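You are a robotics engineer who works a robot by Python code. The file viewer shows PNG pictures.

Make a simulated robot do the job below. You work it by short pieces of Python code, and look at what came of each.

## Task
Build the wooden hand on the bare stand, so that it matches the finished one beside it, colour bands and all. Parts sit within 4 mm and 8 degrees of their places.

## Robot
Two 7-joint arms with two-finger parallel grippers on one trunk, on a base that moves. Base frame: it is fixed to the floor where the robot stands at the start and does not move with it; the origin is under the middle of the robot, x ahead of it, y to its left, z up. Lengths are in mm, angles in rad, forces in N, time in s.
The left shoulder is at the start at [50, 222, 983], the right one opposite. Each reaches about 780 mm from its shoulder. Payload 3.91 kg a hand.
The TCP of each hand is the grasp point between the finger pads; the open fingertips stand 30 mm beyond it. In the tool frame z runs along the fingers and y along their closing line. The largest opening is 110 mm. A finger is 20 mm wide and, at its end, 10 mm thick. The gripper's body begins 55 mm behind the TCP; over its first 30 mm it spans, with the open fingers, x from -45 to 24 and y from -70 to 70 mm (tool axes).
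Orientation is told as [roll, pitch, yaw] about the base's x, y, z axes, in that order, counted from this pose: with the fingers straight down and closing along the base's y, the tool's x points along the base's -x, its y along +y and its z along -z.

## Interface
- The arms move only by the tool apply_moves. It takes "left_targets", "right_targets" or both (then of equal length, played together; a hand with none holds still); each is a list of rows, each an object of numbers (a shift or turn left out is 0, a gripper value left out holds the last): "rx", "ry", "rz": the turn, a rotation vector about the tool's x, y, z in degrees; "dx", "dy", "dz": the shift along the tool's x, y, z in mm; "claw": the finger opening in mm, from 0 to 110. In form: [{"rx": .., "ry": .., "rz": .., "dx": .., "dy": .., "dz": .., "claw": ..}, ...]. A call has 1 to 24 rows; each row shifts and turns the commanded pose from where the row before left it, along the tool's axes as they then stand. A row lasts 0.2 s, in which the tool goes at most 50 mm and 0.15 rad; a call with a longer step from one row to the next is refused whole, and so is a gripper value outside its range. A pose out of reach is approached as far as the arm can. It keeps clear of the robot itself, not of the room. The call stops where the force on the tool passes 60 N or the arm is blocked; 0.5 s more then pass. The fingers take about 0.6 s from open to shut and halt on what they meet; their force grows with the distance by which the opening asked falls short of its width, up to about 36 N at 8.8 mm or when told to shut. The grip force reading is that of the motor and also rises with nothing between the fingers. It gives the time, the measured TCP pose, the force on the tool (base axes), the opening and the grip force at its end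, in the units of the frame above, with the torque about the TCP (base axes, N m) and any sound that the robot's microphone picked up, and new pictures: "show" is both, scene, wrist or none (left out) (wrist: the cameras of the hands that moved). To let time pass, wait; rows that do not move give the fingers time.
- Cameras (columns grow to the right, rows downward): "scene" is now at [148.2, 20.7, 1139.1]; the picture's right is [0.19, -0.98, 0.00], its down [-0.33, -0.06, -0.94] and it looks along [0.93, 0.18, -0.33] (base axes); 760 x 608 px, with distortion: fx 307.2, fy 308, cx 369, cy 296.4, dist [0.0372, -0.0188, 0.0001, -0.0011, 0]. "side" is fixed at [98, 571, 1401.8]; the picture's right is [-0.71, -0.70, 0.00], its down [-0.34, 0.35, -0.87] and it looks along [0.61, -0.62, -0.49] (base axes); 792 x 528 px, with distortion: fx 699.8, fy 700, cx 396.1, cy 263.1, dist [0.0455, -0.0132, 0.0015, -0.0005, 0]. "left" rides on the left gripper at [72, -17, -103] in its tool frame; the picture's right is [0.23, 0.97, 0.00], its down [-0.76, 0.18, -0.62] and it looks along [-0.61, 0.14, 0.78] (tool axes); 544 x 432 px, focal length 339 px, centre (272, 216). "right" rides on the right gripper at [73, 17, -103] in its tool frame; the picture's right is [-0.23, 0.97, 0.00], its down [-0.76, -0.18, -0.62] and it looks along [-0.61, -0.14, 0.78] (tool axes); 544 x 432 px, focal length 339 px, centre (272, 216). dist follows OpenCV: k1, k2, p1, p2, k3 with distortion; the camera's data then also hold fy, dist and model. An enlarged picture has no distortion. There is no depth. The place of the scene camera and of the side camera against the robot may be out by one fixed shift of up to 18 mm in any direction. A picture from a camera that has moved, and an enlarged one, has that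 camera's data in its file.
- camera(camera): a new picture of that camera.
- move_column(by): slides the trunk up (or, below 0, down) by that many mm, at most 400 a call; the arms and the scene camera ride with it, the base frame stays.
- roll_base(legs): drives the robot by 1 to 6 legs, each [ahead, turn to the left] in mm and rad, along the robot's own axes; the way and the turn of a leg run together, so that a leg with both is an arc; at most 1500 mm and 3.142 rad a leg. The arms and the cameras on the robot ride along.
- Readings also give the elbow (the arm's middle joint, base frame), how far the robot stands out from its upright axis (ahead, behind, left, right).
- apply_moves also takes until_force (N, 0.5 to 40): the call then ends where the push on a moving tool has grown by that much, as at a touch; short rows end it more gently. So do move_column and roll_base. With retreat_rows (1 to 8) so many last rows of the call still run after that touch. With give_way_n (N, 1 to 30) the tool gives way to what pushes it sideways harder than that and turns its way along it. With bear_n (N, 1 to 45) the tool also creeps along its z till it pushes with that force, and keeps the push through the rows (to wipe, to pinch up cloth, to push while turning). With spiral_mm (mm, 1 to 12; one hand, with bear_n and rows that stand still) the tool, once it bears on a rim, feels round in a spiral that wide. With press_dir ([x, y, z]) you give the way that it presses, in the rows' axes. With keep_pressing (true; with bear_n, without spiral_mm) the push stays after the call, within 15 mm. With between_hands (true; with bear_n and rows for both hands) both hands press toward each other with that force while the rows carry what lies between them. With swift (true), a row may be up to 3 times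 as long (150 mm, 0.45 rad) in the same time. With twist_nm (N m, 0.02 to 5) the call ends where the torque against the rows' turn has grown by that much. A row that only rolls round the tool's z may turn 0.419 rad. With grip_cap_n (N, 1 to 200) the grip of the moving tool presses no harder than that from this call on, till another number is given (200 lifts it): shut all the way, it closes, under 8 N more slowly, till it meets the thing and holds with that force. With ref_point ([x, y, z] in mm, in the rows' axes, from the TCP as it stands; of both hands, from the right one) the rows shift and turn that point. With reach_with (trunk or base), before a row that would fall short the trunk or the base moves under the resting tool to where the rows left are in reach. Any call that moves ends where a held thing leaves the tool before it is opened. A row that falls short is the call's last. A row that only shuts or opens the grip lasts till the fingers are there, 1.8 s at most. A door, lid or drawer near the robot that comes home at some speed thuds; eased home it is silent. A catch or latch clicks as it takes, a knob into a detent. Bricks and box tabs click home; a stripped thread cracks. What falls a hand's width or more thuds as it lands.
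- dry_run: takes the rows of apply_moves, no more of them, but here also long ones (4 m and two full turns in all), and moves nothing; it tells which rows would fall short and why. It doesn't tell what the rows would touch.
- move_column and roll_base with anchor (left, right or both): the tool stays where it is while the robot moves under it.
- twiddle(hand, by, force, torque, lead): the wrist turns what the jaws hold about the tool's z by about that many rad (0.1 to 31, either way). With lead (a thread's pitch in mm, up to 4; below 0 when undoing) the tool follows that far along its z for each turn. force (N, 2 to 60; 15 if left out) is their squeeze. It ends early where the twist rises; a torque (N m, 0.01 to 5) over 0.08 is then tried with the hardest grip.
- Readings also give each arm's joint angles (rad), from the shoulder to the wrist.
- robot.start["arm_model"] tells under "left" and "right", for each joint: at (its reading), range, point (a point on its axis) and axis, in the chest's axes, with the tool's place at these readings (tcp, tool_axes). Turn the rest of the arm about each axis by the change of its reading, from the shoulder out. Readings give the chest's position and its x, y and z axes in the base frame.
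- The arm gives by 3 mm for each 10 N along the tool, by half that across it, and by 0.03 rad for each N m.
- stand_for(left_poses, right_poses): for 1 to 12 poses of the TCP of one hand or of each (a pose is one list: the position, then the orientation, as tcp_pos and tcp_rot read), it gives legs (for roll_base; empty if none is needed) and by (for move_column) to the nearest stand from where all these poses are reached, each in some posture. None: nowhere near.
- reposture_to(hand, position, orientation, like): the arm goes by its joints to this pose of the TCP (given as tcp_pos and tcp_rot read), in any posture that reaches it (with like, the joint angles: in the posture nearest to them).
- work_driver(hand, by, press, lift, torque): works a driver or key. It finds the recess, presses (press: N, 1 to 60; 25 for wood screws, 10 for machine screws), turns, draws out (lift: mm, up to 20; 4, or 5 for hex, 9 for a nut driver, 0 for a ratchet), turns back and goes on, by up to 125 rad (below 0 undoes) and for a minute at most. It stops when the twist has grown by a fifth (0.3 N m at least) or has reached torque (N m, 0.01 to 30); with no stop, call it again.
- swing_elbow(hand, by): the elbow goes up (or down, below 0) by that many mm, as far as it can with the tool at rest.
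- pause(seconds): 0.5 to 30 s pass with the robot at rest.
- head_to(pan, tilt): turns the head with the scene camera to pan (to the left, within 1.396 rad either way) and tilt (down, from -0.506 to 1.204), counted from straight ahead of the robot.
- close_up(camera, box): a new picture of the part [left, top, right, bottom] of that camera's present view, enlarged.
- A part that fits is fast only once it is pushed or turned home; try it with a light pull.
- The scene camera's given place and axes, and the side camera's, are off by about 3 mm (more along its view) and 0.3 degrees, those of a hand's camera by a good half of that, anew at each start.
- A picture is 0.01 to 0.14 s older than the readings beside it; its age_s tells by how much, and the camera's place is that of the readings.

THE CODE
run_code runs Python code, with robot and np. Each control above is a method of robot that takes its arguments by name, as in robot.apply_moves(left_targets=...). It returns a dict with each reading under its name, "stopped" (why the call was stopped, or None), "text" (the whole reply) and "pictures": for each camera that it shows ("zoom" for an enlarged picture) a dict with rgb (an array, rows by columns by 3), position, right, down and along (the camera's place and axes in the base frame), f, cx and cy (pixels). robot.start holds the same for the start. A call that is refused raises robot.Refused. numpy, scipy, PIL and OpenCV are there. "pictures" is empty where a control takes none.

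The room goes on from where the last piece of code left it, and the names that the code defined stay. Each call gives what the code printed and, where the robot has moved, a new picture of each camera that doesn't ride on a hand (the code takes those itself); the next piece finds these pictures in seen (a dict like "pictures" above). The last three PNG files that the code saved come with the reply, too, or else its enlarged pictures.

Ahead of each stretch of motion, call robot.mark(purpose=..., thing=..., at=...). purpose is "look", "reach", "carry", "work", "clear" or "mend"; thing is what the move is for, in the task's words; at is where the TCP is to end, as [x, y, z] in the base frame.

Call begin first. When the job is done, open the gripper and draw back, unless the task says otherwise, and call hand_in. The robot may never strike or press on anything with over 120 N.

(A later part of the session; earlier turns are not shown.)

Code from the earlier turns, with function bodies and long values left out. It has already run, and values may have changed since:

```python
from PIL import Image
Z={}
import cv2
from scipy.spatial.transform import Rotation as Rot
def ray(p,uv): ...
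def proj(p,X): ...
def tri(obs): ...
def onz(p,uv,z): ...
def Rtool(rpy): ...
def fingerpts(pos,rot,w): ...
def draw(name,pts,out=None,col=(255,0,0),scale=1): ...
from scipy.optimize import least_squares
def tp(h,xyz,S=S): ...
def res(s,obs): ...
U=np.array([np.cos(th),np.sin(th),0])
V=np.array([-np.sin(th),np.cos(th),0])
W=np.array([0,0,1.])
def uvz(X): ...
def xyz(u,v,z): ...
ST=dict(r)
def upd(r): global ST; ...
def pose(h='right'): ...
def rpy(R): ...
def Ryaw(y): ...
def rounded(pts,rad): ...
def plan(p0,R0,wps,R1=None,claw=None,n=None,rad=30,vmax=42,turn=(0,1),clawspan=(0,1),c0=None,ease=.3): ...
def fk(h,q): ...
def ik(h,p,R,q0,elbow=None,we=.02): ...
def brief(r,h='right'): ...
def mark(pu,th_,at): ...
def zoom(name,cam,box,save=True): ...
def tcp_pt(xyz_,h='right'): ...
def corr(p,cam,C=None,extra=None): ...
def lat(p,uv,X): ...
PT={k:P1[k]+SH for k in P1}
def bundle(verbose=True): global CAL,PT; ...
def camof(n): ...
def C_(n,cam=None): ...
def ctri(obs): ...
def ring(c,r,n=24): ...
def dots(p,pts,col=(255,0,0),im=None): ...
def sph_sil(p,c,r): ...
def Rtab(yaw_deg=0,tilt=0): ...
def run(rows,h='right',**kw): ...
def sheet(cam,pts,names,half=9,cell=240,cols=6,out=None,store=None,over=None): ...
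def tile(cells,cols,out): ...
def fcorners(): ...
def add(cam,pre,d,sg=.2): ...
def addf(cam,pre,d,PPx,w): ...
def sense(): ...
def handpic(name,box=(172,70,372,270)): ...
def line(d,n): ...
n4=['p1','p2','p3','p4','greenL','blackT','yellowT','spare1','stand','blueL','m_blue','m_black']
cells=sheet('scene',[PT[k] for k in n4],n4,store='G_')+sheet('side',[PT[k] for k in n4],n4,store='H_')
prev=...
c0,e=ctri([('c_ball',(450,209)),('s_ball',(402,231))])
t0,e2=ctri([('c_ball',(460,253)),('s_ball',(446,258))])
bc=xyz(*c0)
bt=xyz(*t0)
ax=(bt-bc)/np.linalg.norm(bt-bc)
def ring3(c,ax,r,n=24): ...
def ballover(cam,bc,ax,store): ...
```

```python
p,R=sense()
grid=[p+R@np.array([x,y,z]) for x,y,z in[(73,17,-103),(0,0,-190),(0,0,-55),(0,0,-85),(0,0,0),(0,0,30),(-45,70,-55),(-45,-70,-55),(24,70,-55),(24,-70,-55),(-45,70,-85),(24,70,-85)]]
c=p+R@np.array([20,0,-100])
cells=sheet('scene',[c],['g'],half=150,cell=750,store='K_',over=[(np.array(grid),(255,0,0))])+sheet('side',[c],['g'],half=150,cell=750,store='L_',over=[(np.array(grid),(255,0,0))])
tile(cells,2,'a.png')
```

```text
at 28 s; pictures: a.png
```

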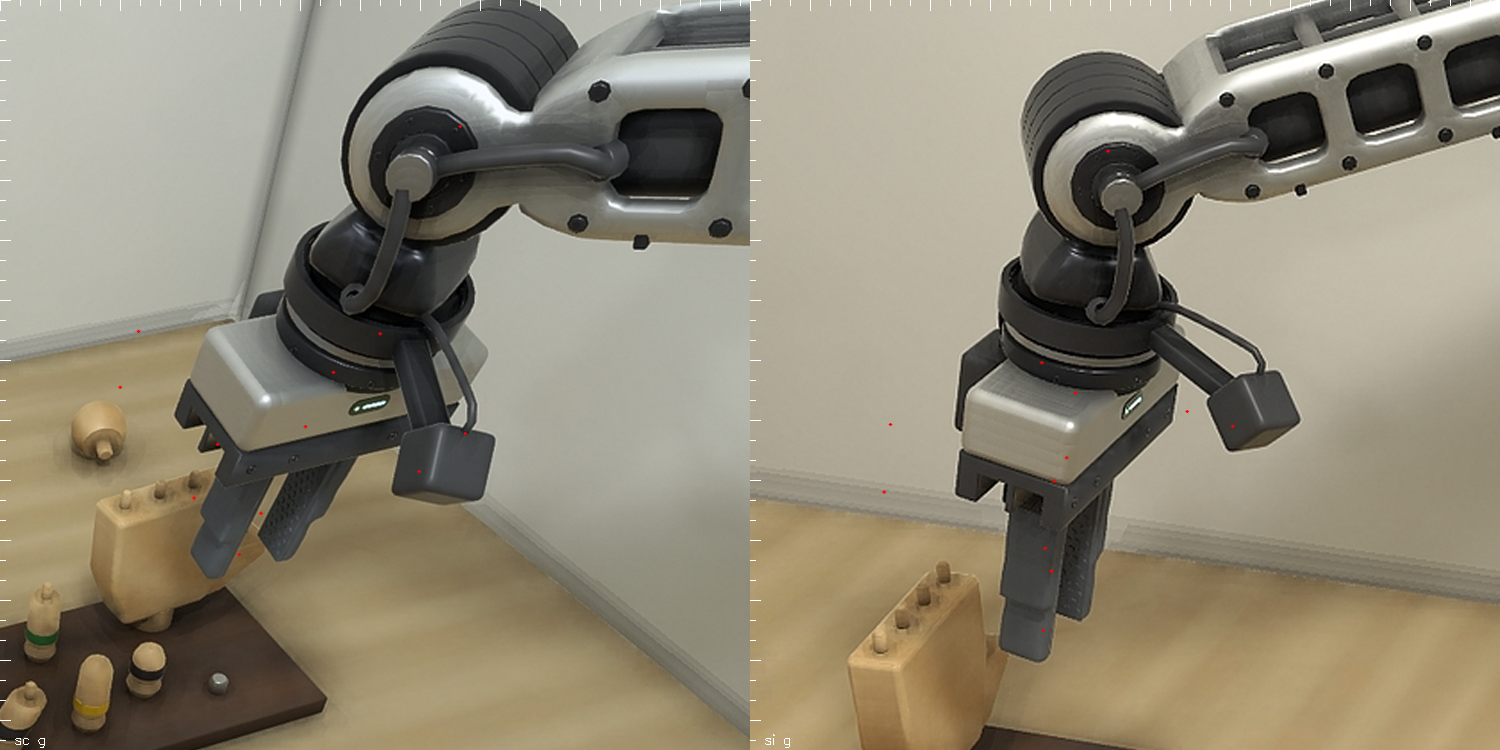

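```python
bc=xyz(1051,-464,798.7);ax=xyz(-.93,.32,-.16);ax/=np.linalg.norm(ax)
def Rpoint(az,phi,up=False):
    """tool z leaning phi from straight down toward azimuth az (table frame); x under (or over) the tool"""
    hh=np.cos(az)*U+np.sin(az)*V;z=np.sin(phi)*hh-np.cos(phi)*W;x=-(np.cos(phi)*hh+np.sin(phi)*W)*(-1 if up else 1)
    return np.stack([x,np.cross(z,x),z],1)
a_=uvz(-ax);az=np.arctan2(a_[1],a_[0]);print(np.degrees(az))
def to_chest(p,R,du=0,dz=0):
    Rc=np.array(ST['chest axes']).T;return Rc.T@(p-np.array(ST['chest position'])-du*U-dz*W),Rc.T@R
qr=np.array(ST['right_joint angles'])
for ph in(42,46,50):
  Rg=Rpoint(az,np.radians(ph));g=bc-17*Rg[:,2]
  for du,dz in[(0,-140),(50,0),(70,0),(50,-60)]:
    q,e,pts=ik('right',*to_chest(g,Rg,du,dz),qr,elbow=np.array([250,-480,0]));print(ph,du,dz,q,round(e,1),pts[3])
Rg=Rpoint(az,np.radians(46));psi=np.arccos(-ax@Rg[:,2]);print(np.degrees(psi))
for b in(60,75,90,105,120):
    Rp=Rpoint(np.radians(b),psi,True);g=PT['stand']+[0,0,3.5]-17*Rp[:,2]
    for du in(0,60):
        q,e,pts=ik('right',*to_chest(g,Rp,du,0),qr,elbow=np.array([150,-480,0]));print(b,du,q,round(e,1),pts[3],np.degrees(Rot.from_matrix(Rg.T@Rp).magnitude()).round())
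```

```text
-18.98762408787017
42 0 -140 [ 1.51  0.52 -1.67  0.46 -1.74  0.77 -2.75] 0.2 [ 317.93 -352.13  -18.16]
42 50 0 [ 1.37  0.63 -1.99  0.73 -1.85  0.47 -2.31] 0.1 [ 293.78 -383.73  -58.99]
42 70 0 [ 1.41  0.72 -2.04  0.91 -2.01  0.48 -2.11] 0.1 [ 280.73 -405.47  -46.58]
42 50 -60 [ 1.47  0.74 -1.9   0.9  -1.93  0.61 -2.31] 0.0 [ 281.58 -407.94  -29.51]
46 0 -140 [ 1.51  0.59 -1.7   0.62 -1.87  0.7  -2.58] 0.1 [ 307.16 -372.22  -18.95]
46 50 0 [ 1.37  0.66 -2.02  0.8  -2.08  0.42 -2.07] 0.1 [ 289.45 -390.29  -58.35]
46 70 0 [ 1.41  0.74 -2.07  0.96 -2.24  0.44 -1.87] 0.0 [ 277.43 -409.6   -46.43]
46 50 -60 [ 1.48  0.76 -1.94  0.97 -2.09  0.56 -2.13] 0.0 [ 276.62 -414.04  -28.88]
50 0 -140 [ 1.5   0.64 -1.73  0.73 -2.    0.64 -2.43] 0.1 [ 299.16 -385.03  -20.02]
50 50 0 [ 1.36  0.68 -2.05  0.85 -2.35  0.39 -1.79] 0.1 [ 286.29 -394.48  -59.  ]
50 70 0 [ 1.41  0.75 -2.11  1.   -2.49  0.43 -1.62] 0.0 [ 275.15 -412.1   -47.38]
50 50 -60 [ 1.48  0.78 -1.98  1.02 -2.28  0.52 -1.93] 0.0 [ 272.95 -418.3   -28.9 ]
53.24004311961273
60 0 [ 1.89  1.5  -2.52  2.21 -1.05  0.25 -1.04] 0.0 [  86.44 -518.25   -4.85] 131.0
60 60 [-0.38  1.84 -0.49  2.37  0.82  0.13 -2.95] 0.0 [  92.34 -511.68   58.36] 131.0
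75 0 [ 1.92  1.39 -2.52  2.06 -0.59  0.49 -1.58] 0.0 [ 117.83 -512.62    7.2 ] 123.0
75 60 [-0.55  1.85 -0.24  2.24 -0.15  0.36 -2.07] 0.0 [ 107.19 -509.63   55.79] 123.0
90 0 [ 1.77  1.28 -2.34  1.9  -0.52  0.76 -1.75] 0.0 [ 149.48 -503.39    5.83] 116.0
90 60 [ 1.92  1.47 -2.52  2.1  -0.7   0.73 -1.67] 0.0 [  93.66 -517.31   -1.15] 116.0
105 0 [ 1.55  1.19 -2.06  1.75 -0.59  1.04 -1.82] 0.0 [ 176.99 -491.9   -11.5 ] 110.0
105 60 [ 1.86  1.3  -2.45  1.97 -0.59  0.92 -1.87] 0.0 [ 142.17 -505.69   11.51] 110.0
120 0 [ 1.44  1.07 -1.9   1.6  -0.67  1.28 -1.91] 0.0 [ 207.6  -474.11  -26.54] 105.0
120 60 [ 1.59  1.21 -2.11  1.85 -0.68  1.16 -1.91] 0.0 [ 171.13 -494.7    -8.31] 105.0
at 28 s; pictures: none, as the robot has not moved
```

```python
Rg=Rpoint(az,np.radians(45));DEEP=13
g=bc-(30-DEEP)*Rg[:,2];pre=g+[0,0,60+130]
p,R=sense()
rows,P_,Rs_=plan(p,R,[p+[0,0,95],pre],Rg,claw=54,c0=29,clawspan=(.1,.6),rad=70,turn=(.2,1),vmax=38)
print(len(rows));d=robot.dry_run(right_targets=rows);print(d['text'])
if 'every row is in reach' in d['text']:
    mark('mend','wrist ball',g);run(rows);print('err',uvz(sense()[0]-pre),uvz(ST['right_elbow']))
```

```text
12
every row is in reach
t 31.1 stop: None | uvz [1038.85 -458.75 1001.  ] rpy [ -0.23 -44.98   9.34] F [ 1.06 -0.56  0.7 ] T [0.01, 0.01, -0.02] w 53.2 0.2 q [1.651, 0.6, -1.833, 0.648, -1.721, 0.773, -2.621] chest [294.1, 121.0, 1137.8]
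    ["right joints allow a turn about the tool's z of: [5.585, -0.349]"]
err [-0.54  1.23  0.37] [ 623.57 -402.25 1153.2 ]
at 31 s; pictures: scene, side
```

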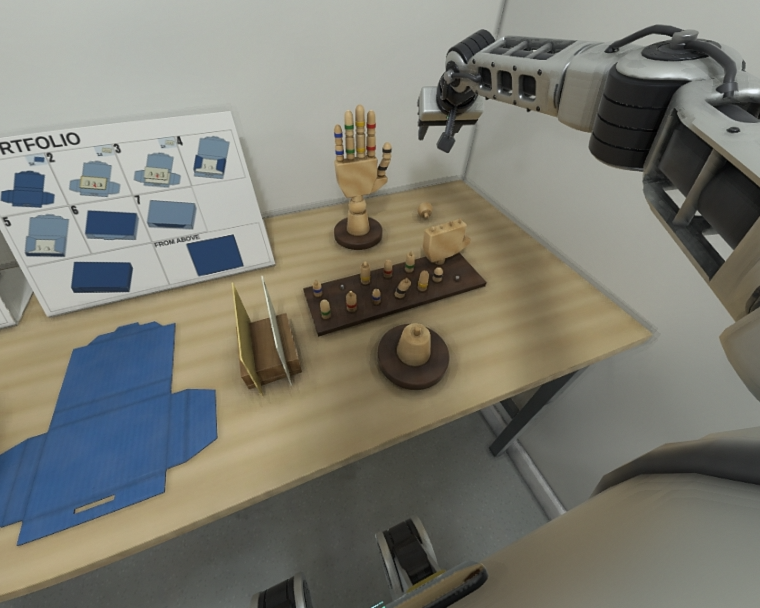

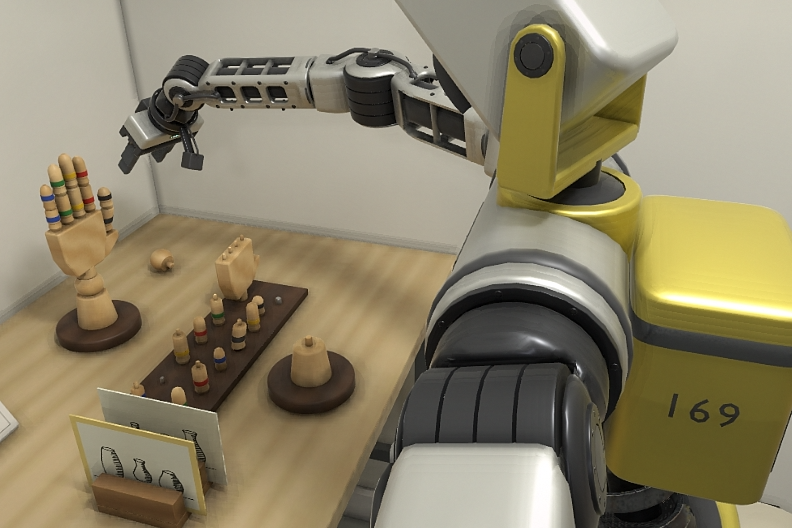

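```python
hc=tcp_pt((82,20,-114));print('housing',uvz(hc))
cube=[hc+xyz(du,dv,dz) for du,dv,dz in[(0,0,0),(-25,0,0),(25,0,0),(0,0,-25)]]
cells=sheet('scene',[hc],['h'],half=45,cell=480,store='K_',over=[(np.array(cube),(255,0,0))])+sheet('side',[hc],['h'],half=45,cell=480,store='L_',over=[(np.array(cube),(255,0,0))])
tile(cells,2,'a.png')
n5=['p1','p2','p3','p4','pt']
cells=sheet('scene',[PT[k] for k in n5],n5,store='G_')+sheet('side',[PT[k] for k in n5],n5,store='H_');tile(cells,5,'b.png')
Image.fromarray(robot.camera(camera='right')['pictures']['right']['rgb']).save('c.png')
```

```text
housing [ 913.93 -395.48 1023.63]
at 31 s; pictures: a.png, b.png, c.png
```

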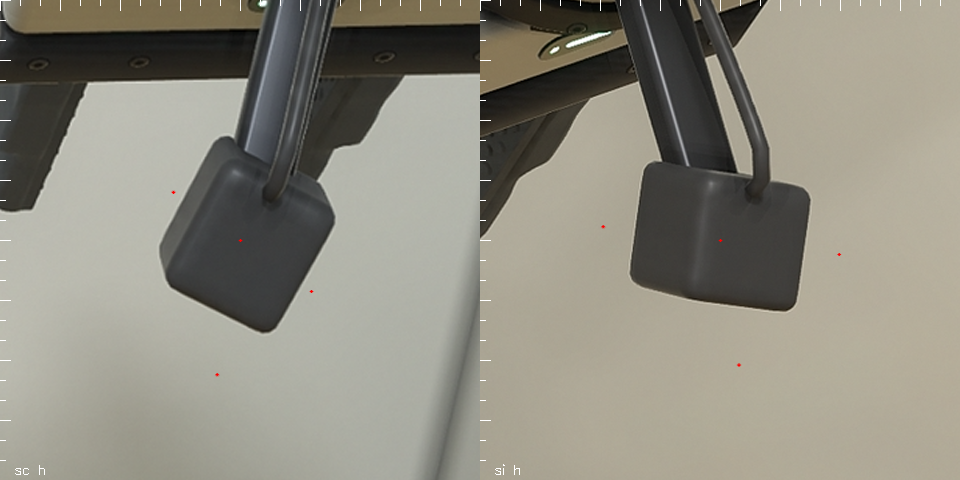

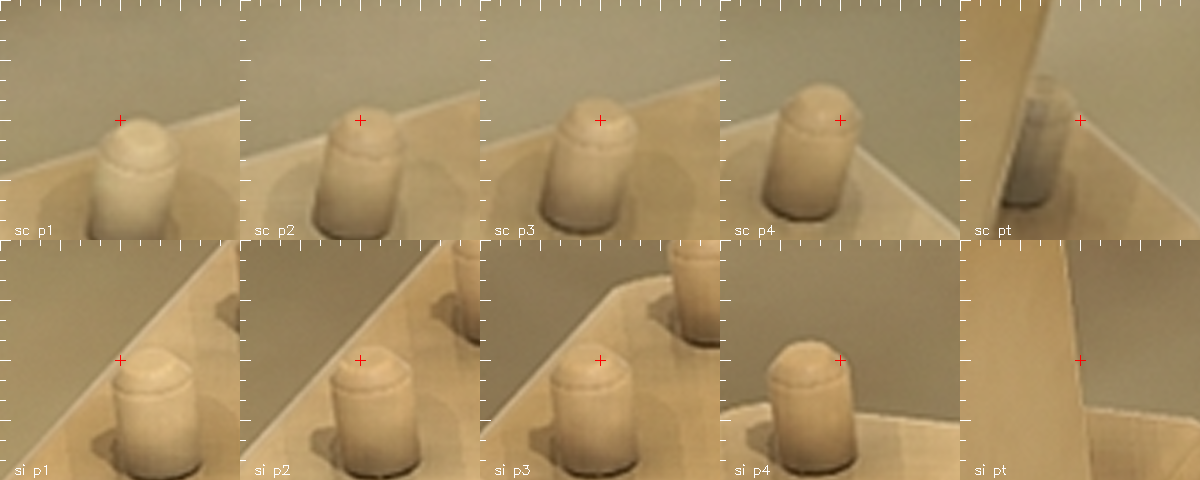

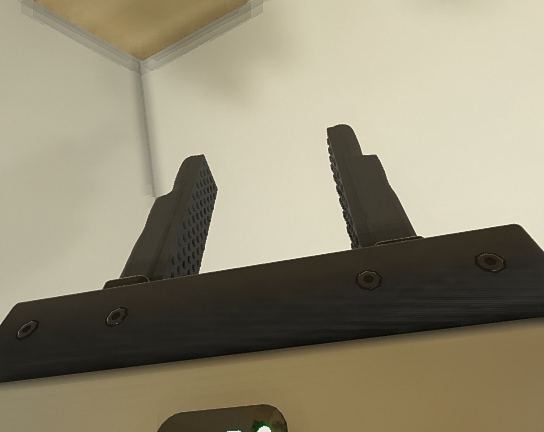

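```python
for k,a,b in[('p1',(140,136),(152,360)),('p2',(366,124),(371,359)),('p3',(597,112),(589,358)),('p4',(822,100),(808,354))]:
    X,e=tri([(C_('G_'+k),(a[0]%240,a[1]%240)),(C_('H_'+k),(b[0]%240,b[1]%240))]);print(k,uvz(X),e);PT[k+'n']=X
mark('mend','wrist ball',g)
brief(robot.move_column(by=-130,anchor='left'));print(uvz(ST['left_tcp_pos']),uvz(ST['left_elbow']),'err',uvz(sense()[0]-g))
Image.fromarray(robot.camera(camera='right')['pictures']['right']['rgb']).save('c.png')
tile(ballover('right',bc,ax,'M_')+ballover('side',bc,ax,'J_'),2,'a.png')
```

```text
p1 [ 863.89 -366.24  890.57] [0.04, 0.04]
p2 [ 865.15 -387.71  890.78] [0.01, 0.01]
p3 [ 867.24 -410.24  890.38] [0.04, 0.04]
p4 [ 868.72 -432.14  890.51] [0.0, 0.0]
t 33.5 stop: None | uvz [1039.8  -458.24  870.6 ] rpy [ -0.17 -45.03   8.82] F [-1.22 -0.6   0.1 ] T [-0.04, 0.0, 0.02] w 53.2 0.0 q [1.653, 0.597, -1.852, 0.651, -1.719, 0.768, -2.601] chest [294.6, 121.0, 1010.6]
[636.12 389.59 965.6 ] [ 390.98  486.62 1044.7 ] err [-0.64  1.91 60.45]
at 34 s; pictures: scene, side, c.png, a.png
```

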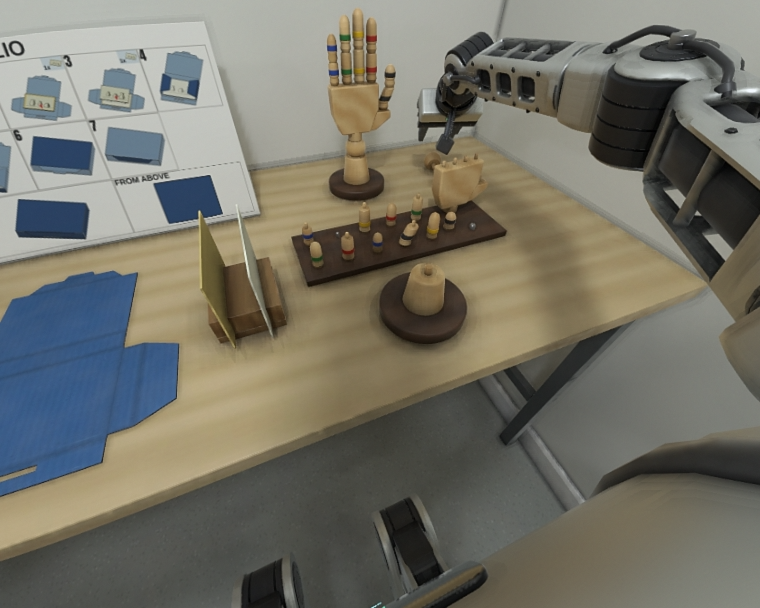

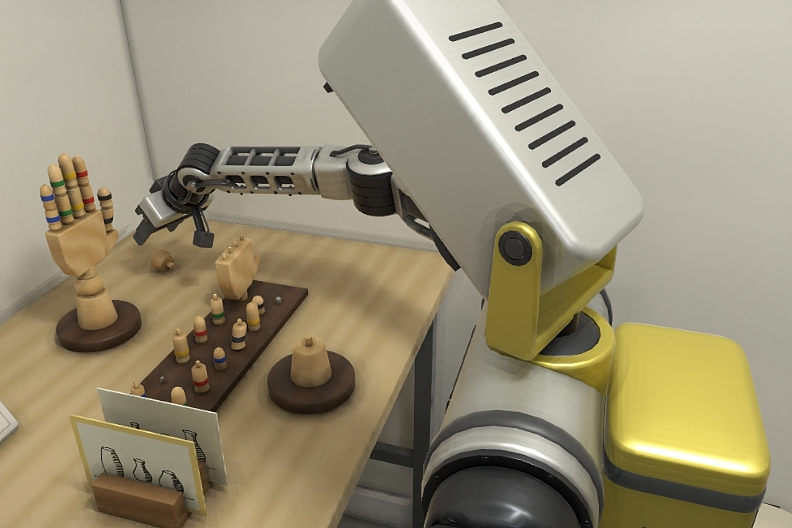

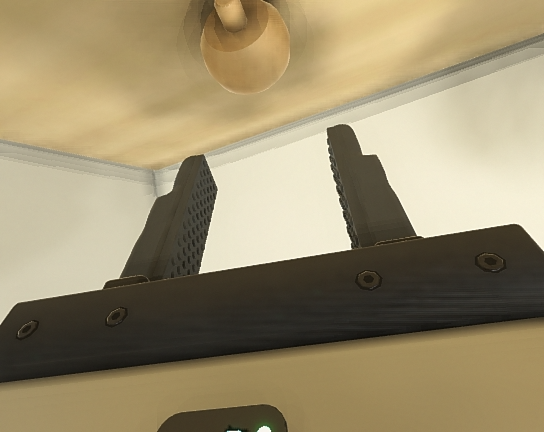

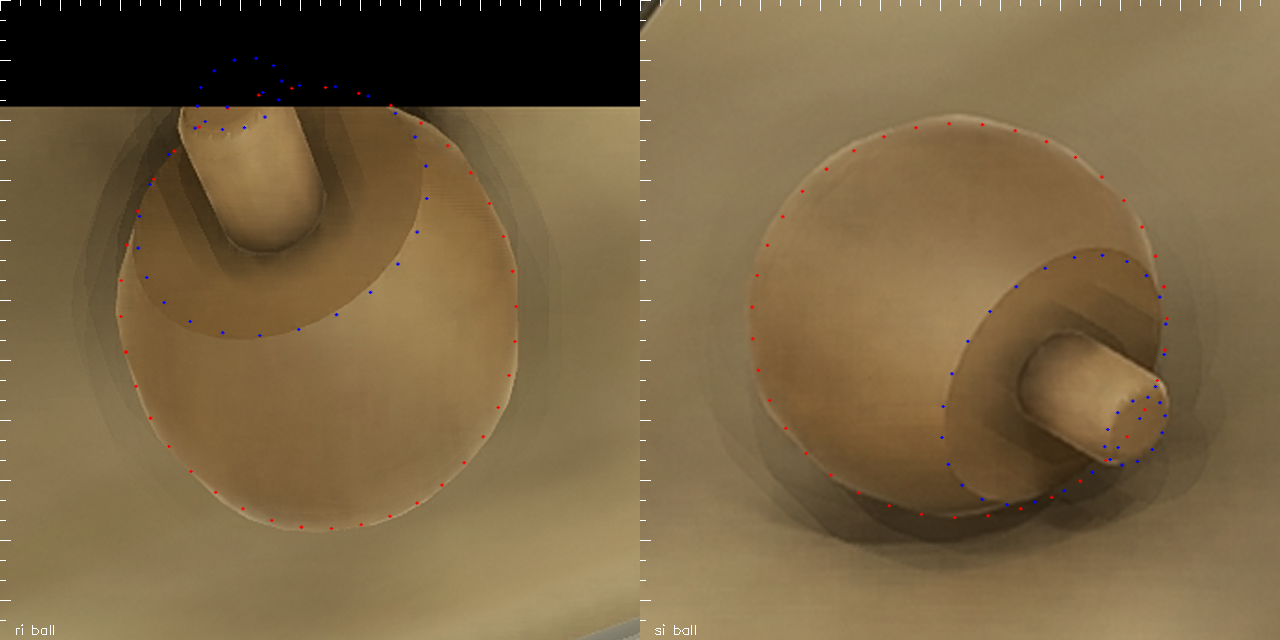

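```python
ax=xyz(-.94,.285,-.16);ax/=np.linalg.norm(ax);a_=uvz(-ax);az=np.arctan2(a_[1],a_[0])
bc=bc+[0,0,.2]
Rg=Rpoint(az,np.radians(45));g=bc-(30-12.5)*Rg[:,2]
p,R=sense()
rows,_,_=plan(p,R,[g+[0,0,35],g],Rg,n=6,rad=15,turn=(0,.6))
d=robot.dry_run(right_targets=rows);print(d['text'])
mark('mend','wrist ball',g)
r=run(rows,until_force=6);p,R=sense();print('err',uvz(p-g))
if not r['stopped'] and np.linalg.norm(p-g)<2:
    run([dict(claw=0),dict(),dict()],grip_cap_n=15)
tile(ballover('right',bc,ax,'M_')+ballover('side',bc,ax,'J_'),2,'a.png')
```

```text
every row is in reach
t 36.4 stop: None | uvz [1039.08 -460.23  811.2 ] rpy [ -0.17 -44.98  11.23] F [-0.08  0.49  0.9 ] T [0.0, 0.0, 0.0] w 53.2 0.0 q [1.525, 0.579, -1.827, 0.585, -1.689, 0.648, -2.672] chest [294.8, 121.0, 1010.7]
    ["right joints allow a turn about the tool's z of: [5.585, -0.349]"]
err [ 0.01  0.54 -0.08]
t 38.0 stop: None | uvz [1038.95 -460.28  810.9 ] rpy [ -0.17 -44.98  11.34] F [ 0.04 -0.36  0.7 ] T [0.01, 0.01, -0.02] w 38.5 13.4 q [1.525, 0.581, -1.827, 0.585, -1.688, 0.648, -2.674] chest [294.7, 121.0, 1010.7]
    ["right joints allow a turn about the tool's z of: [5.585, -0.349]"]
at 38 s; pictures: scene, side, a.png
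```

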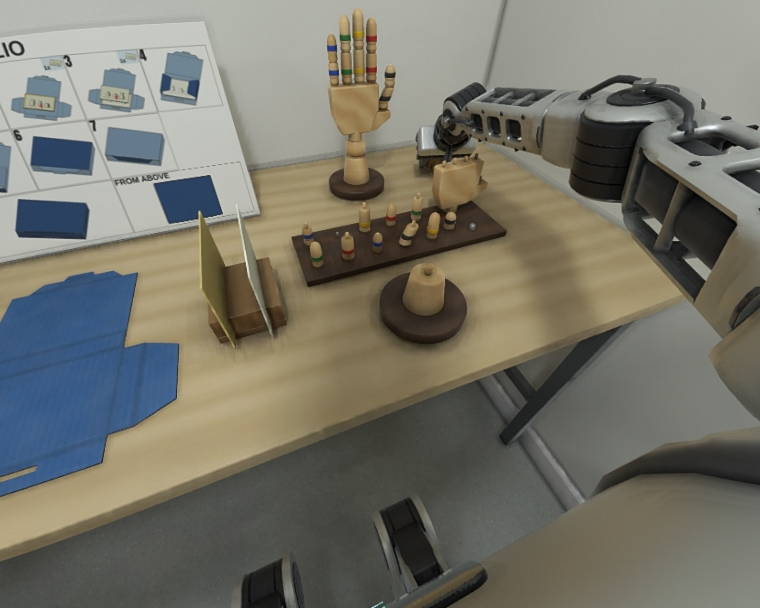

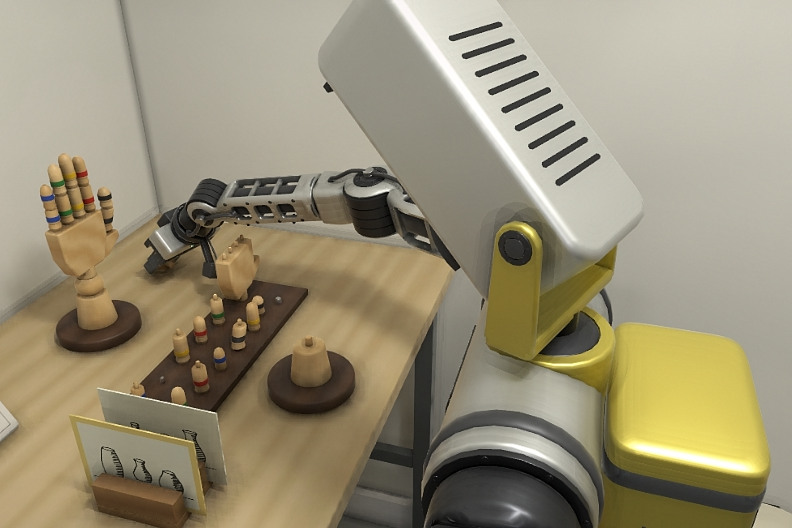

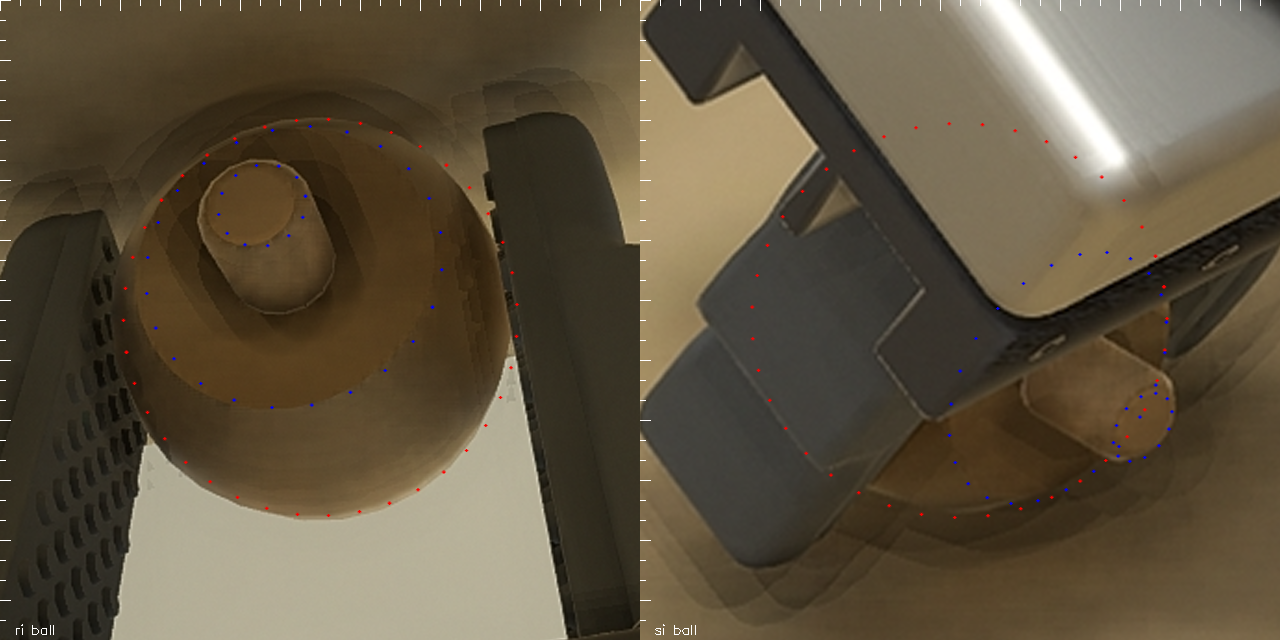

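```python
h0=handpic('h0',(202,110,342,240))
mark('mend','wrist ball',g+[0,0,150])
r=run(line([0,0,20],4));h1=handpic('h1',(202,110,342,240))
import time;time.sleep(1.5)
h2=handpic('h2',(202,110,342,240))
Image.fromarray(np.hstack([h0['rgb'],h1['rgb'],h2['rgb']])).save('a.png')
```

```text
t 39.2 stop: None | uvz [1038.04 -458.78  830.9 ] rpy [ -0.17 -44.98  11.23] F [-0.76 -0.16  0.3 ] T [-0.01, -0.02, -0.01] w 38.5 12.8 q [1.567, 0.6, -1.831, 0.625, -1.7, 0.682, -2.66] chest [294.8, 121.0, 1010.7]
    ["right joints allow a turn about the tool's z of: [5.585, -0.349]"]
at 39 s; pictures: scene, side, a.png
```

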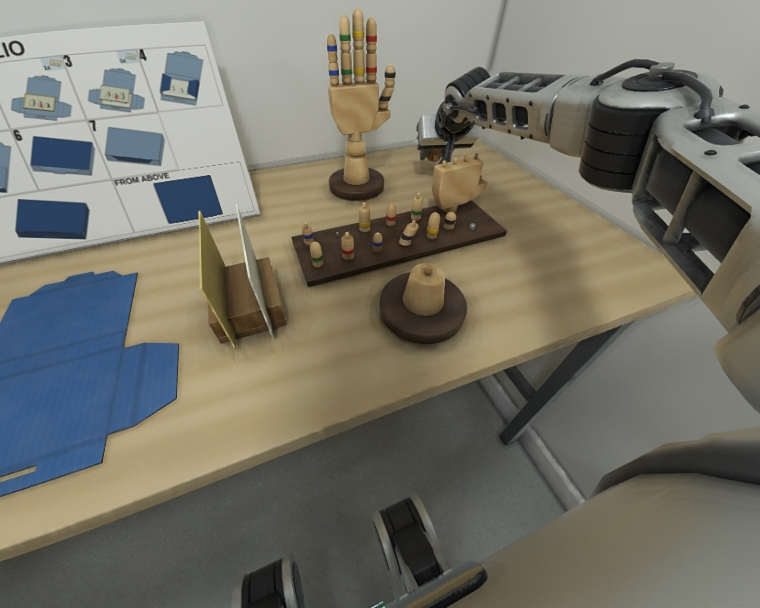

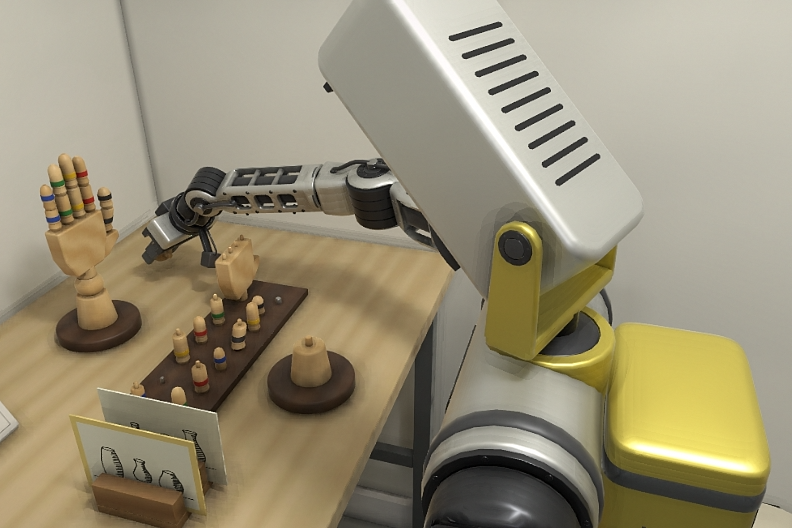

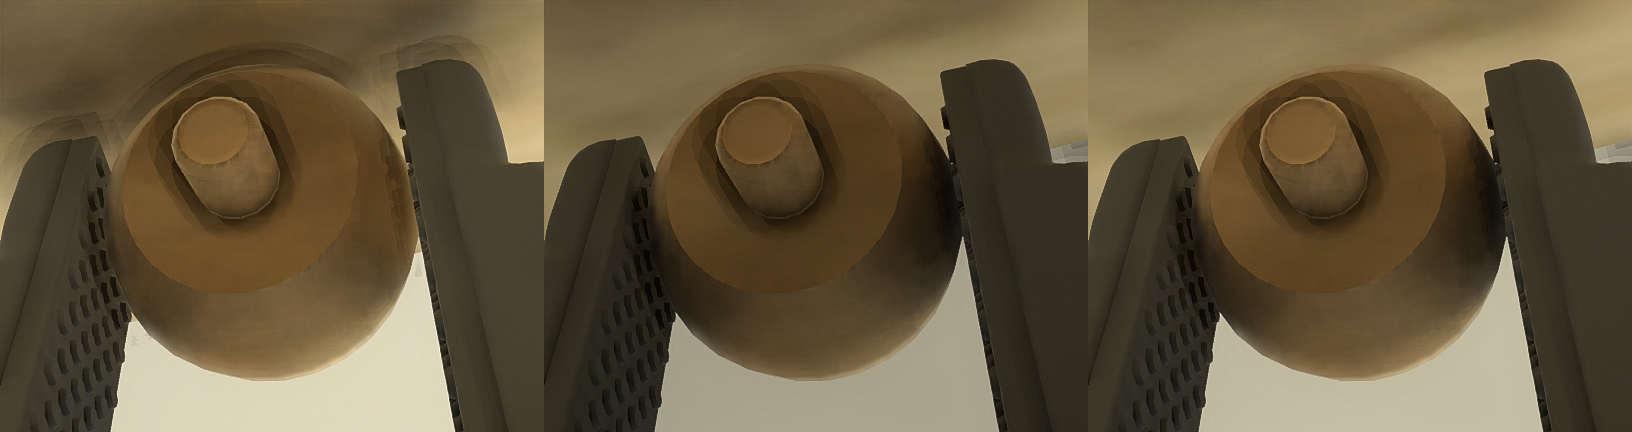

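```python
p,R=sense();c=corr(Z['h2'],'right')
o,d=ray(c,(266,222.5));o_t,d_t=R.T@(o-p),R.T@d;print('centre ray at y=0',o_t-d_t*o_t[1]/d_t[1],' at x=0',o_t-d_t*o_t[0]/d_t[0])
cb=o_t-d_t*o_t[0]/d_t[0]
o,d=ray(c,(213,130.5));o_t,d_t=R.T@(o-p),R.T@d
b=(o_t-cb)@d_t;s=-b-np.sqrt(b*b-((o_t-cb)@(o_t-cb)-26.3**2));at=(o_t+s*d_t-cb)/26.3;print('axis in tool',at,'expected',Rg.T@ax)
brief(robot.move_column(by=130,anchor='left'));print(uvz(ST['left_tcp_pos']))
def upright(Rn,a_tool):
    v=Rn@a_tool;w=np.cross(v,W);return Rot.from_rotvec(w/np.linalg.norm(w)*np.arccos(v@W)).as_matrix()@Rn
Rp=upright(Rpoint(np.radians(105),np.radians(54),True),at)
seat=PT['stand']+[0,0,-12+15.7]-Rp@cb
p,R=sense()
rows,P_,Rs_=plan(p,R,[p+[0,0,45]-60*U,seat+[0,0,110],seat+[0,0,22]],Rp,rad=[40,70],turn=(.05,.85),n=24,ease=.25)
d=robot.dry_run(right_targets=rows);print(d['text'])
for pp,RR in list(zip(P_,Rs_))[::2]: print(uvz(pp+RR@cb),'cam',uvz(pp+RR@[82,20,-114]),'body',uvz(pp+RR@[-45,0,-55]),'wrist',uvz(pp+RR@[0,0,-190]))
```

```text
centre ray at y=0 [-1.94  0.   19.81]  at x=0 [ 0.    0.47 16.62]
axis in tool [ 0.81 -0.02 -0.58] expected [ 0.81  0.   -0.58]
t 41.8 stop: None | uvz [1039.12 -460.82  959.7 ] rpy [ -0.17 -44.98  11.34] F [ 0.21 -0.45 -0.4 ] T [-0.02, 0.02, 0.01] w 38.5 13.5 q [1.564, 0.599, -1.824, 0.623, -1.702, 0.684, -2.663] chest [295.4, 120.9, 1142.0]
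[637.14 389.39 963.8 ]
every row is in reach
[1050.31 -464.01  947.98] cam [ 911.84 -402.28  982.38] body [1032.22 -458.93 1030.45] wrist [ 910.31 -422.45 1094.14]
[1042.75 -463.96  953.44] cam [ 904.91 -401.83  989.57] body [1025.4  -459.51 1036.1 ] wrist [ 904.23 -422.96 1101.16]
[1019.03 -463.29  968.85] cam [ 889.35 -397.83 1024.22] body [1009.8  -466.25 1052.88] wrist [ 897.79 -430.01 1132.82]
[ 976.12 -452.12  986.14] cam [ 863.47 -386.34 1070.69] body [ 979.01 -467.94 1069.18] wrist [ 884.29 -436.29 1170.55]
[ 926.83 -420.54  985.18] cam [ 835.25 -360.54 1095.54] body [ 940.17 -449.82 1063.41] wrist [ 865.11 -427.57 1182.24]
[ 878.7  -386.71  981.83] cam [ 811.02 -338.29 1113.13] body [ 900.2  -429.29 1051.68] wrist [ 846.05 -420.69 1183.  ]
[ 830.79 -352.68  979.17] cam [ 788.45 -320.96 1125.34] body [ 857.69 -407.63 1037.57] wrist [ 824.53 -416.17 1175.69]
[ 783.2  -318.58  977.18] cam [ 766.24 -307.75 1131.32] body [ 812.47 -384.27 1021.7 ] wrist [ 799.14 -412.45 1160.55]
[ 736.05 -284.56  975.79] cam [ 743.03 -297.59 1130.54] body [ 764.49 -358.74 1004.81] wrist [ 768.73 -407.95 1138.26]
[ 691.94 -252.51  962.57] cam [ 719.68 -290.52 1110.74] body [ 716.51 -332.38  975.65] wrist [ 734.81 -402.39 1098.19]
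[ 673.73 -239.13  924.07] cam [ 710.41 -289.68 1066.42] body [ 695.32 -320.74  929.25] wrist [ 719.18 -400.77 1044.47]
[ 672.32 -238.13  896.3 ] cam [ 709.24 -289.05 1038.47] body [ 693.82 -319.79  901.26] wrist [ 717.82 -400.1  1016.25]
[ 672.32 -238.13  887.  ] cam [ 709.24 -289.05 1029.17] body [ 693.82 -319.79  891.95] wrist [ 717.82 -400.1  1006.95]
at 42 s; pictures: scene, side
```

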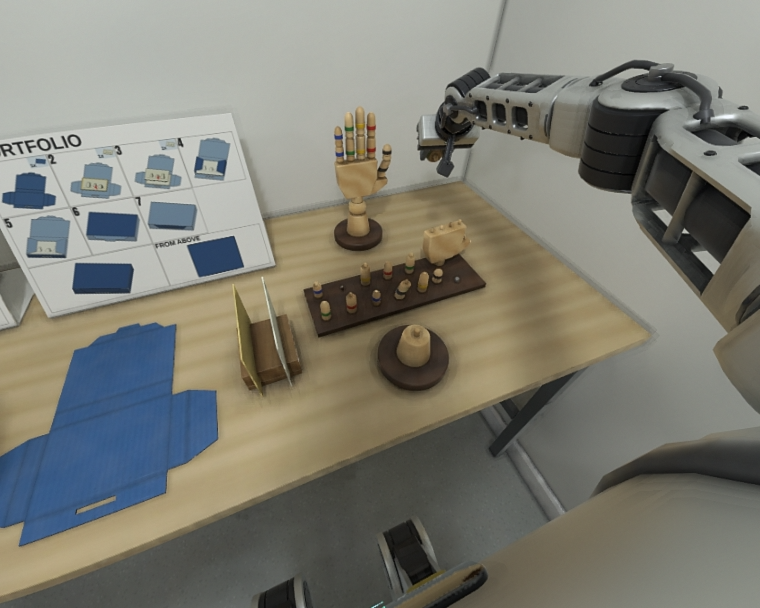

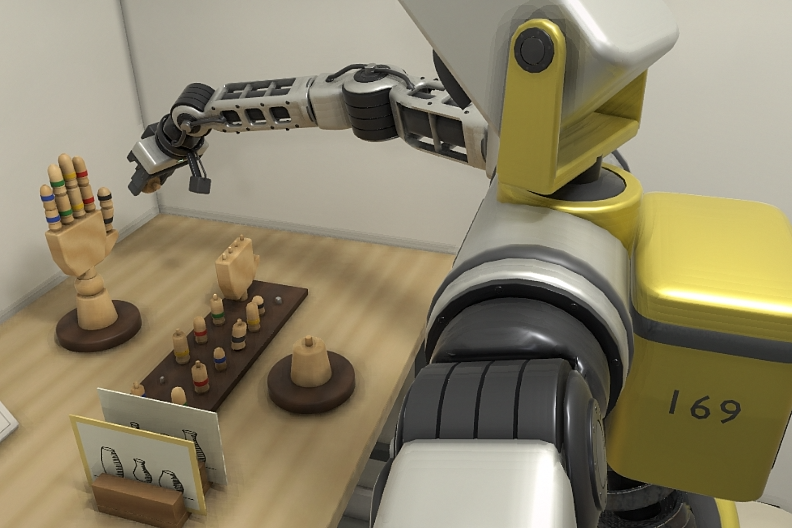

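```python
mark('carry','wrist ball',seat)
r=run(rows);p,R=sense();print('err',uvz(p-seat),np.degrees(Rot.from_matrix(R@Rp.T).as_rotvec()))
bcn=p+R@cb;axn=R@at;print(uvz(bcn),uvz(axn))
def bover(cam,store):
    c=corr(robot.camera(camera=cam)['pictures'][cam],cam)
    return sheet(cam,[bcn-[0,0,5]],['ball'],half=36,cell=540,store=store,over=[(sph_sil(c,bcn,20),(255,0,0)),(ring3(bcn+14.3*axn,axn,13.7),(0,0,255)),(ring3(bcn+26.3*axn,axn,3.7,12),(0,0,255)),(ring(PT['stand'],3.7,12),(0,255,0)),(ring(PT['stand']-[0,0,12],5,12),(0,255,0))])
tile(bover('scene','I_')+bover('side','J_')+bover('right','M_'),3,'a.png')
```

```text
t 46.8 stop: None | uvz [ 675.14 -250.83  899.5 ] rpy [ -1.78  54.72 -48.82] F [0.5 0.3 0.1] T [0.03, 0.01, 0.02] w 38.5 13.1 q [1.346, 1.236, -1.751, 1.768, -0.684, 1.124, -1.7] chest [294.4, 121.6, 1143.7]
    ["right joints allow a turn about the tool's z of: [4.887, -1.396]"]
err [-0.85  0.62 23.84] [ 0.29 -0.01 -0.17]
[ 671.53 -237.46  888.89] [-0. -0.  1.]
at 47 s; pictures: scene, side, a.png
```

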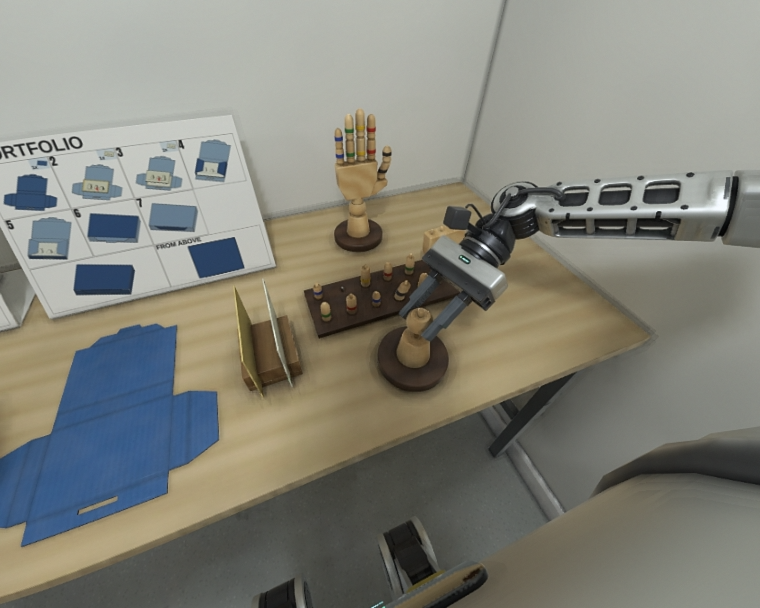

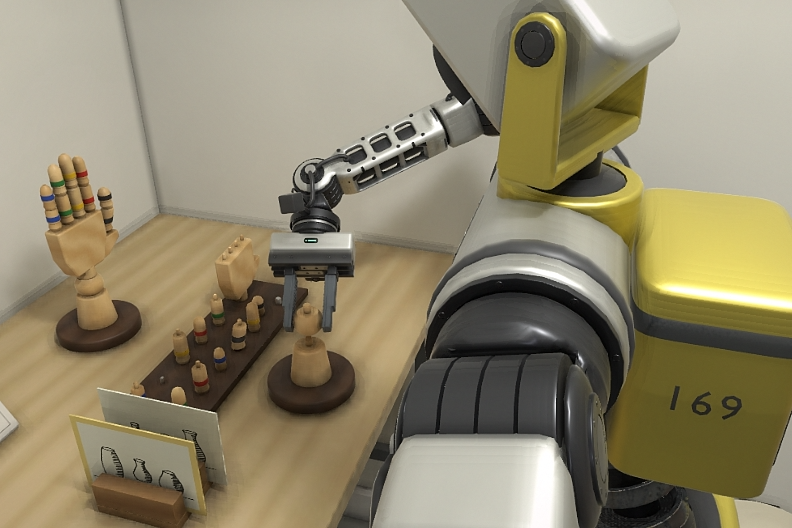

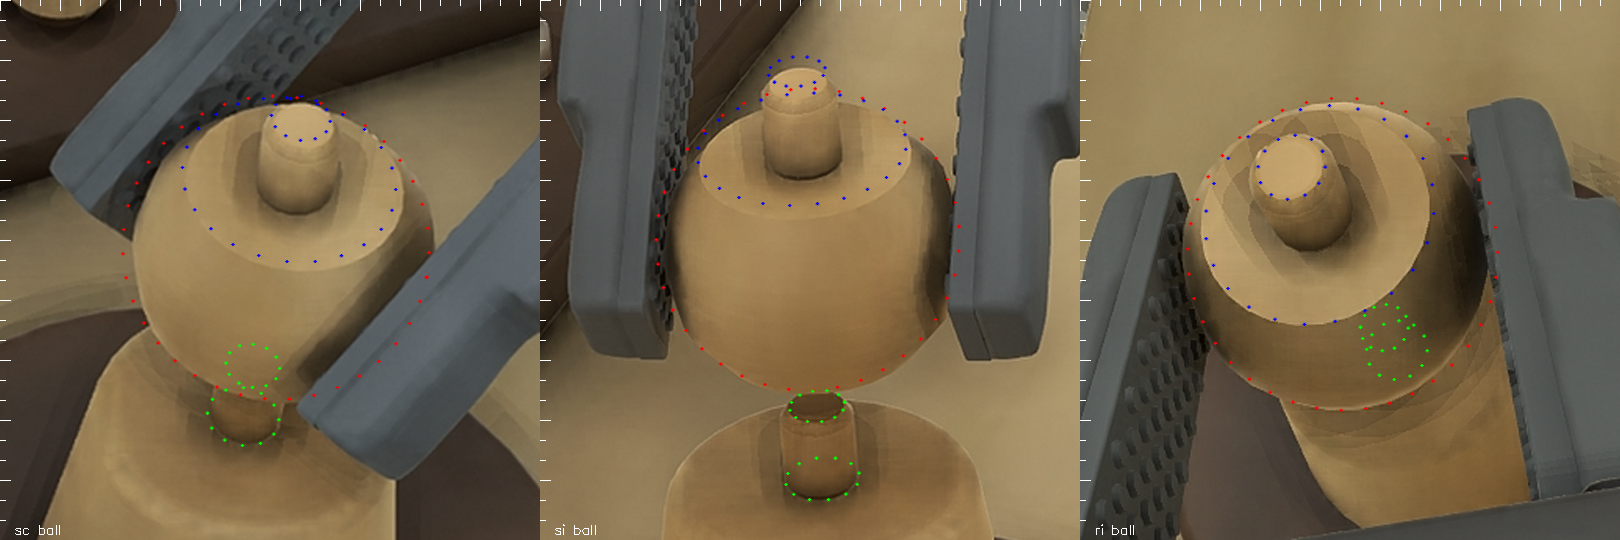

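```python
t1,e1=tri([(C_('I_ball'),(304,122)),(C_('J_ball'),(261,82))]);t2,e2=tri([(C_('I_ball'),(295,187)),(C_('J_ball'),(264.5,160.5))])
print(uvz(t1),e1,uvz(t2),e2,'stand',uvz(PT['stand']),'pred',uvz(bcn+26.3*axn),uvz(bcn+14.3*axn))
t3,e3=tri([(C_('I_ball'),(304,122)),(C_('J_ball'),(261,82)),(C_('M_ball'),(208,168))]);print(uvz(t3),e3)
# silhouette centre of the ball from its outline
def fit_sphere(obs,c0,r=20):
    def f(c):
        o=[]
        for n,pts in obs:
            for uv in pts:
                a,d=ray(C_(n),uv);w=c-a;o.append(np.linalg.norm(w-d*(w@d))-r)
        return o
    s=least_squares(f,c0);return s.x,s.fun
c,e=fit_sphere([('I_ball',[(132,255),(142,313),(150,182),(205,381),(435,238),(420,180),(255,398)]),('J_ball',[(132,250),(138,310),(190,370),(270,391),(345,372),(402,315),(148,170),(398,165)])],bcn);print(uvz(c),e)
```

```text
[ 671.7  -238.63  913.08] [0.38, 0.38] [ 671.96 -239.16  900.12] [0.02, 0.02] stand [ 672.32 -238.13  861.3 ] pred [ 671.46 -237.58  915.19] [ 671.5  -237.52  903.19]
[ 670.92 -237.54  914.22] [0.59, 0.54, 0.22]
[ 671.18 -238.84  887.51] [-0.01  0.4  -0.16  0.02 -0.25  0.21 -0.36 -1.15  0.06  0.18 -0.28 -0.35 -0.5  -0.63 -0.79]
at 47 s; pictures: none, as the robot has not moved
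```

```python
p0,R0=sense()
rows=line(xyz(.7,.5,-6),1)+line([0,0,-18],8)
r=run(rows,until_force=8);p,R=sense();print('moved',uvz(p-p0))
bcn=xyz(671.6,-238.7,886.8)+(p-p0);axn=W
tile(bover('scene','I_')+bover('side','J_')+bover('right','M_'),3,'a.png')
```

```text
t 49.0 stop: None | uvz [ 675.36 -249.13  875.4 ] rpy [ -1.66  54.77 -48.76] F [ 0.27 -0.14  1.1 ] T [0.07, 0.02, 0.0] w 38.5 12.9 q [1.29, 1.203, -1.758, 1.724, -0.681, 1.096, -1.756] chest [294.3, 121.6, 1143.7]
    ["right joints allow a turn about the tool's z of: [5.061, -1.222]"]
moved [  0.38   1.27 -23.82]
at 49 s; pictures: scene, side, a.png
```

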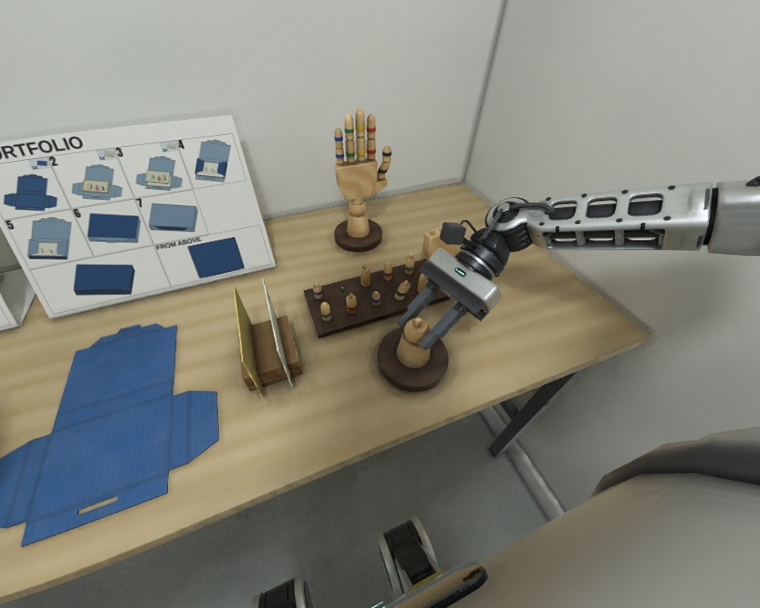

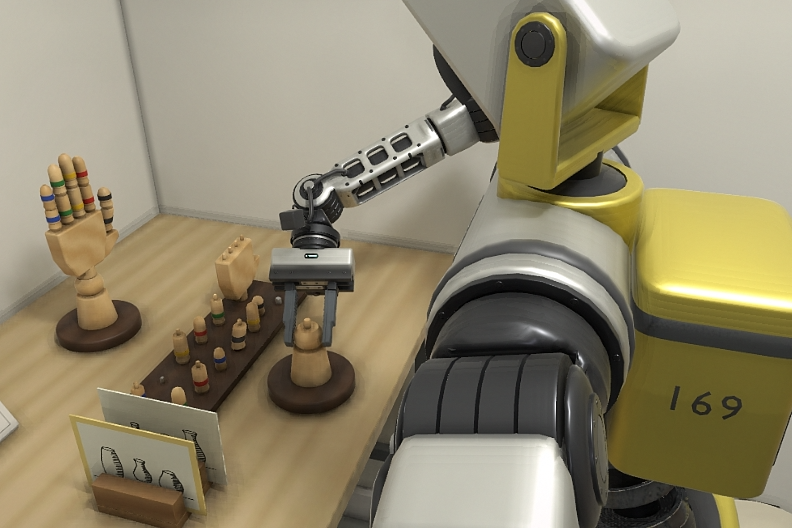

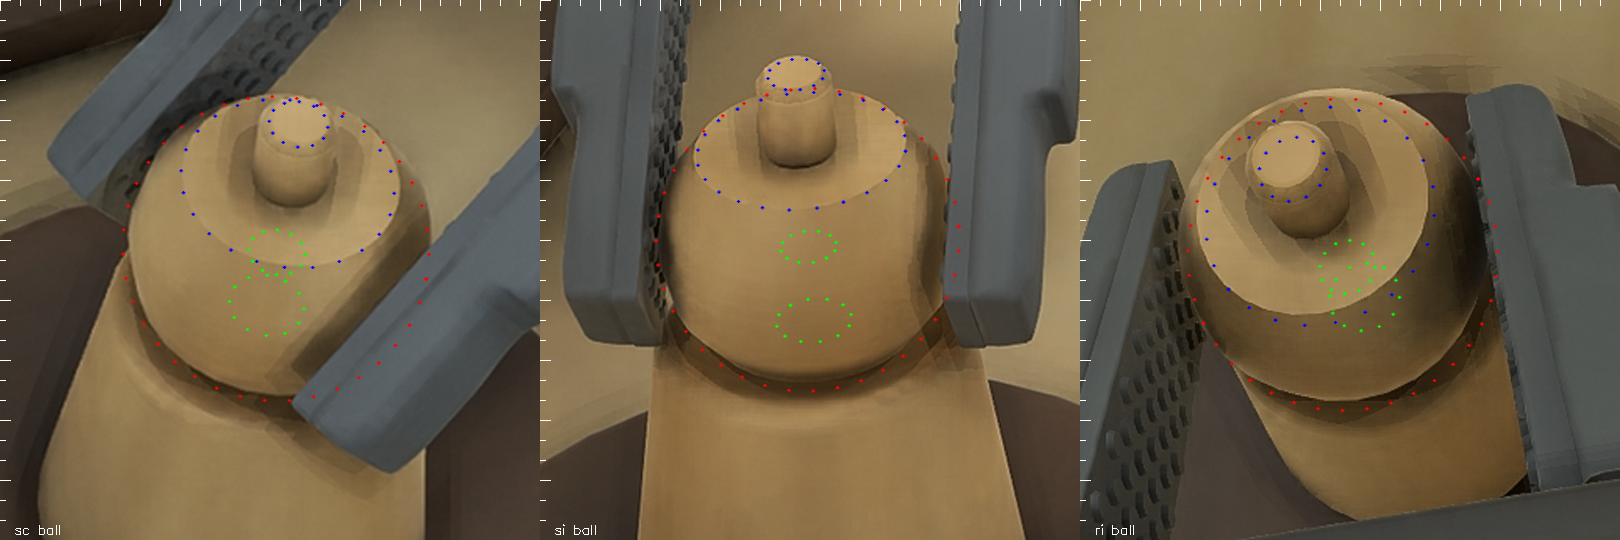

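```python
mark('work','wrist ball',p-[0,0,2])
p1,_=sense()
r=run(line([0,0,-5],6),until_force=12);p,R=sense();print('moved',uvz(p-p1))
tile(bover('scene','I_')+bover('side','J_')+bover('right','M_'),3,'a.png')
```

```text
t 50.9 stop: stopped in row 6 (right hand): the force on the tool changed by as much as was asked; the commanded pose now lies on the row's line, as far along as the tool got | uvz [ 676.24 -249.6   874.3 ] rpy [ -1.15  54.83 -48.3 ] F [-0.26  0.36  0.2 ] T [0.18, -0.09, 0.04] w 38.5 13.0 q [1.285, 1.203, -1.752, 1.723, -0.681, 1.096, -1.761] chest [294.4, 121.6, 1143.5]
    ["right joints allow a turn about the tool's z of: [5.061, -1.222]", 'heard: snap', "stopped in row 6 (right hand): the force on the tool changed by as much as was asked; the commanded pose now lies on the row's line, as far along as the tool got"]
moved [ 0.55 -0.06 -0.73]
at 51 s; pictures: scene, side, a.png
```

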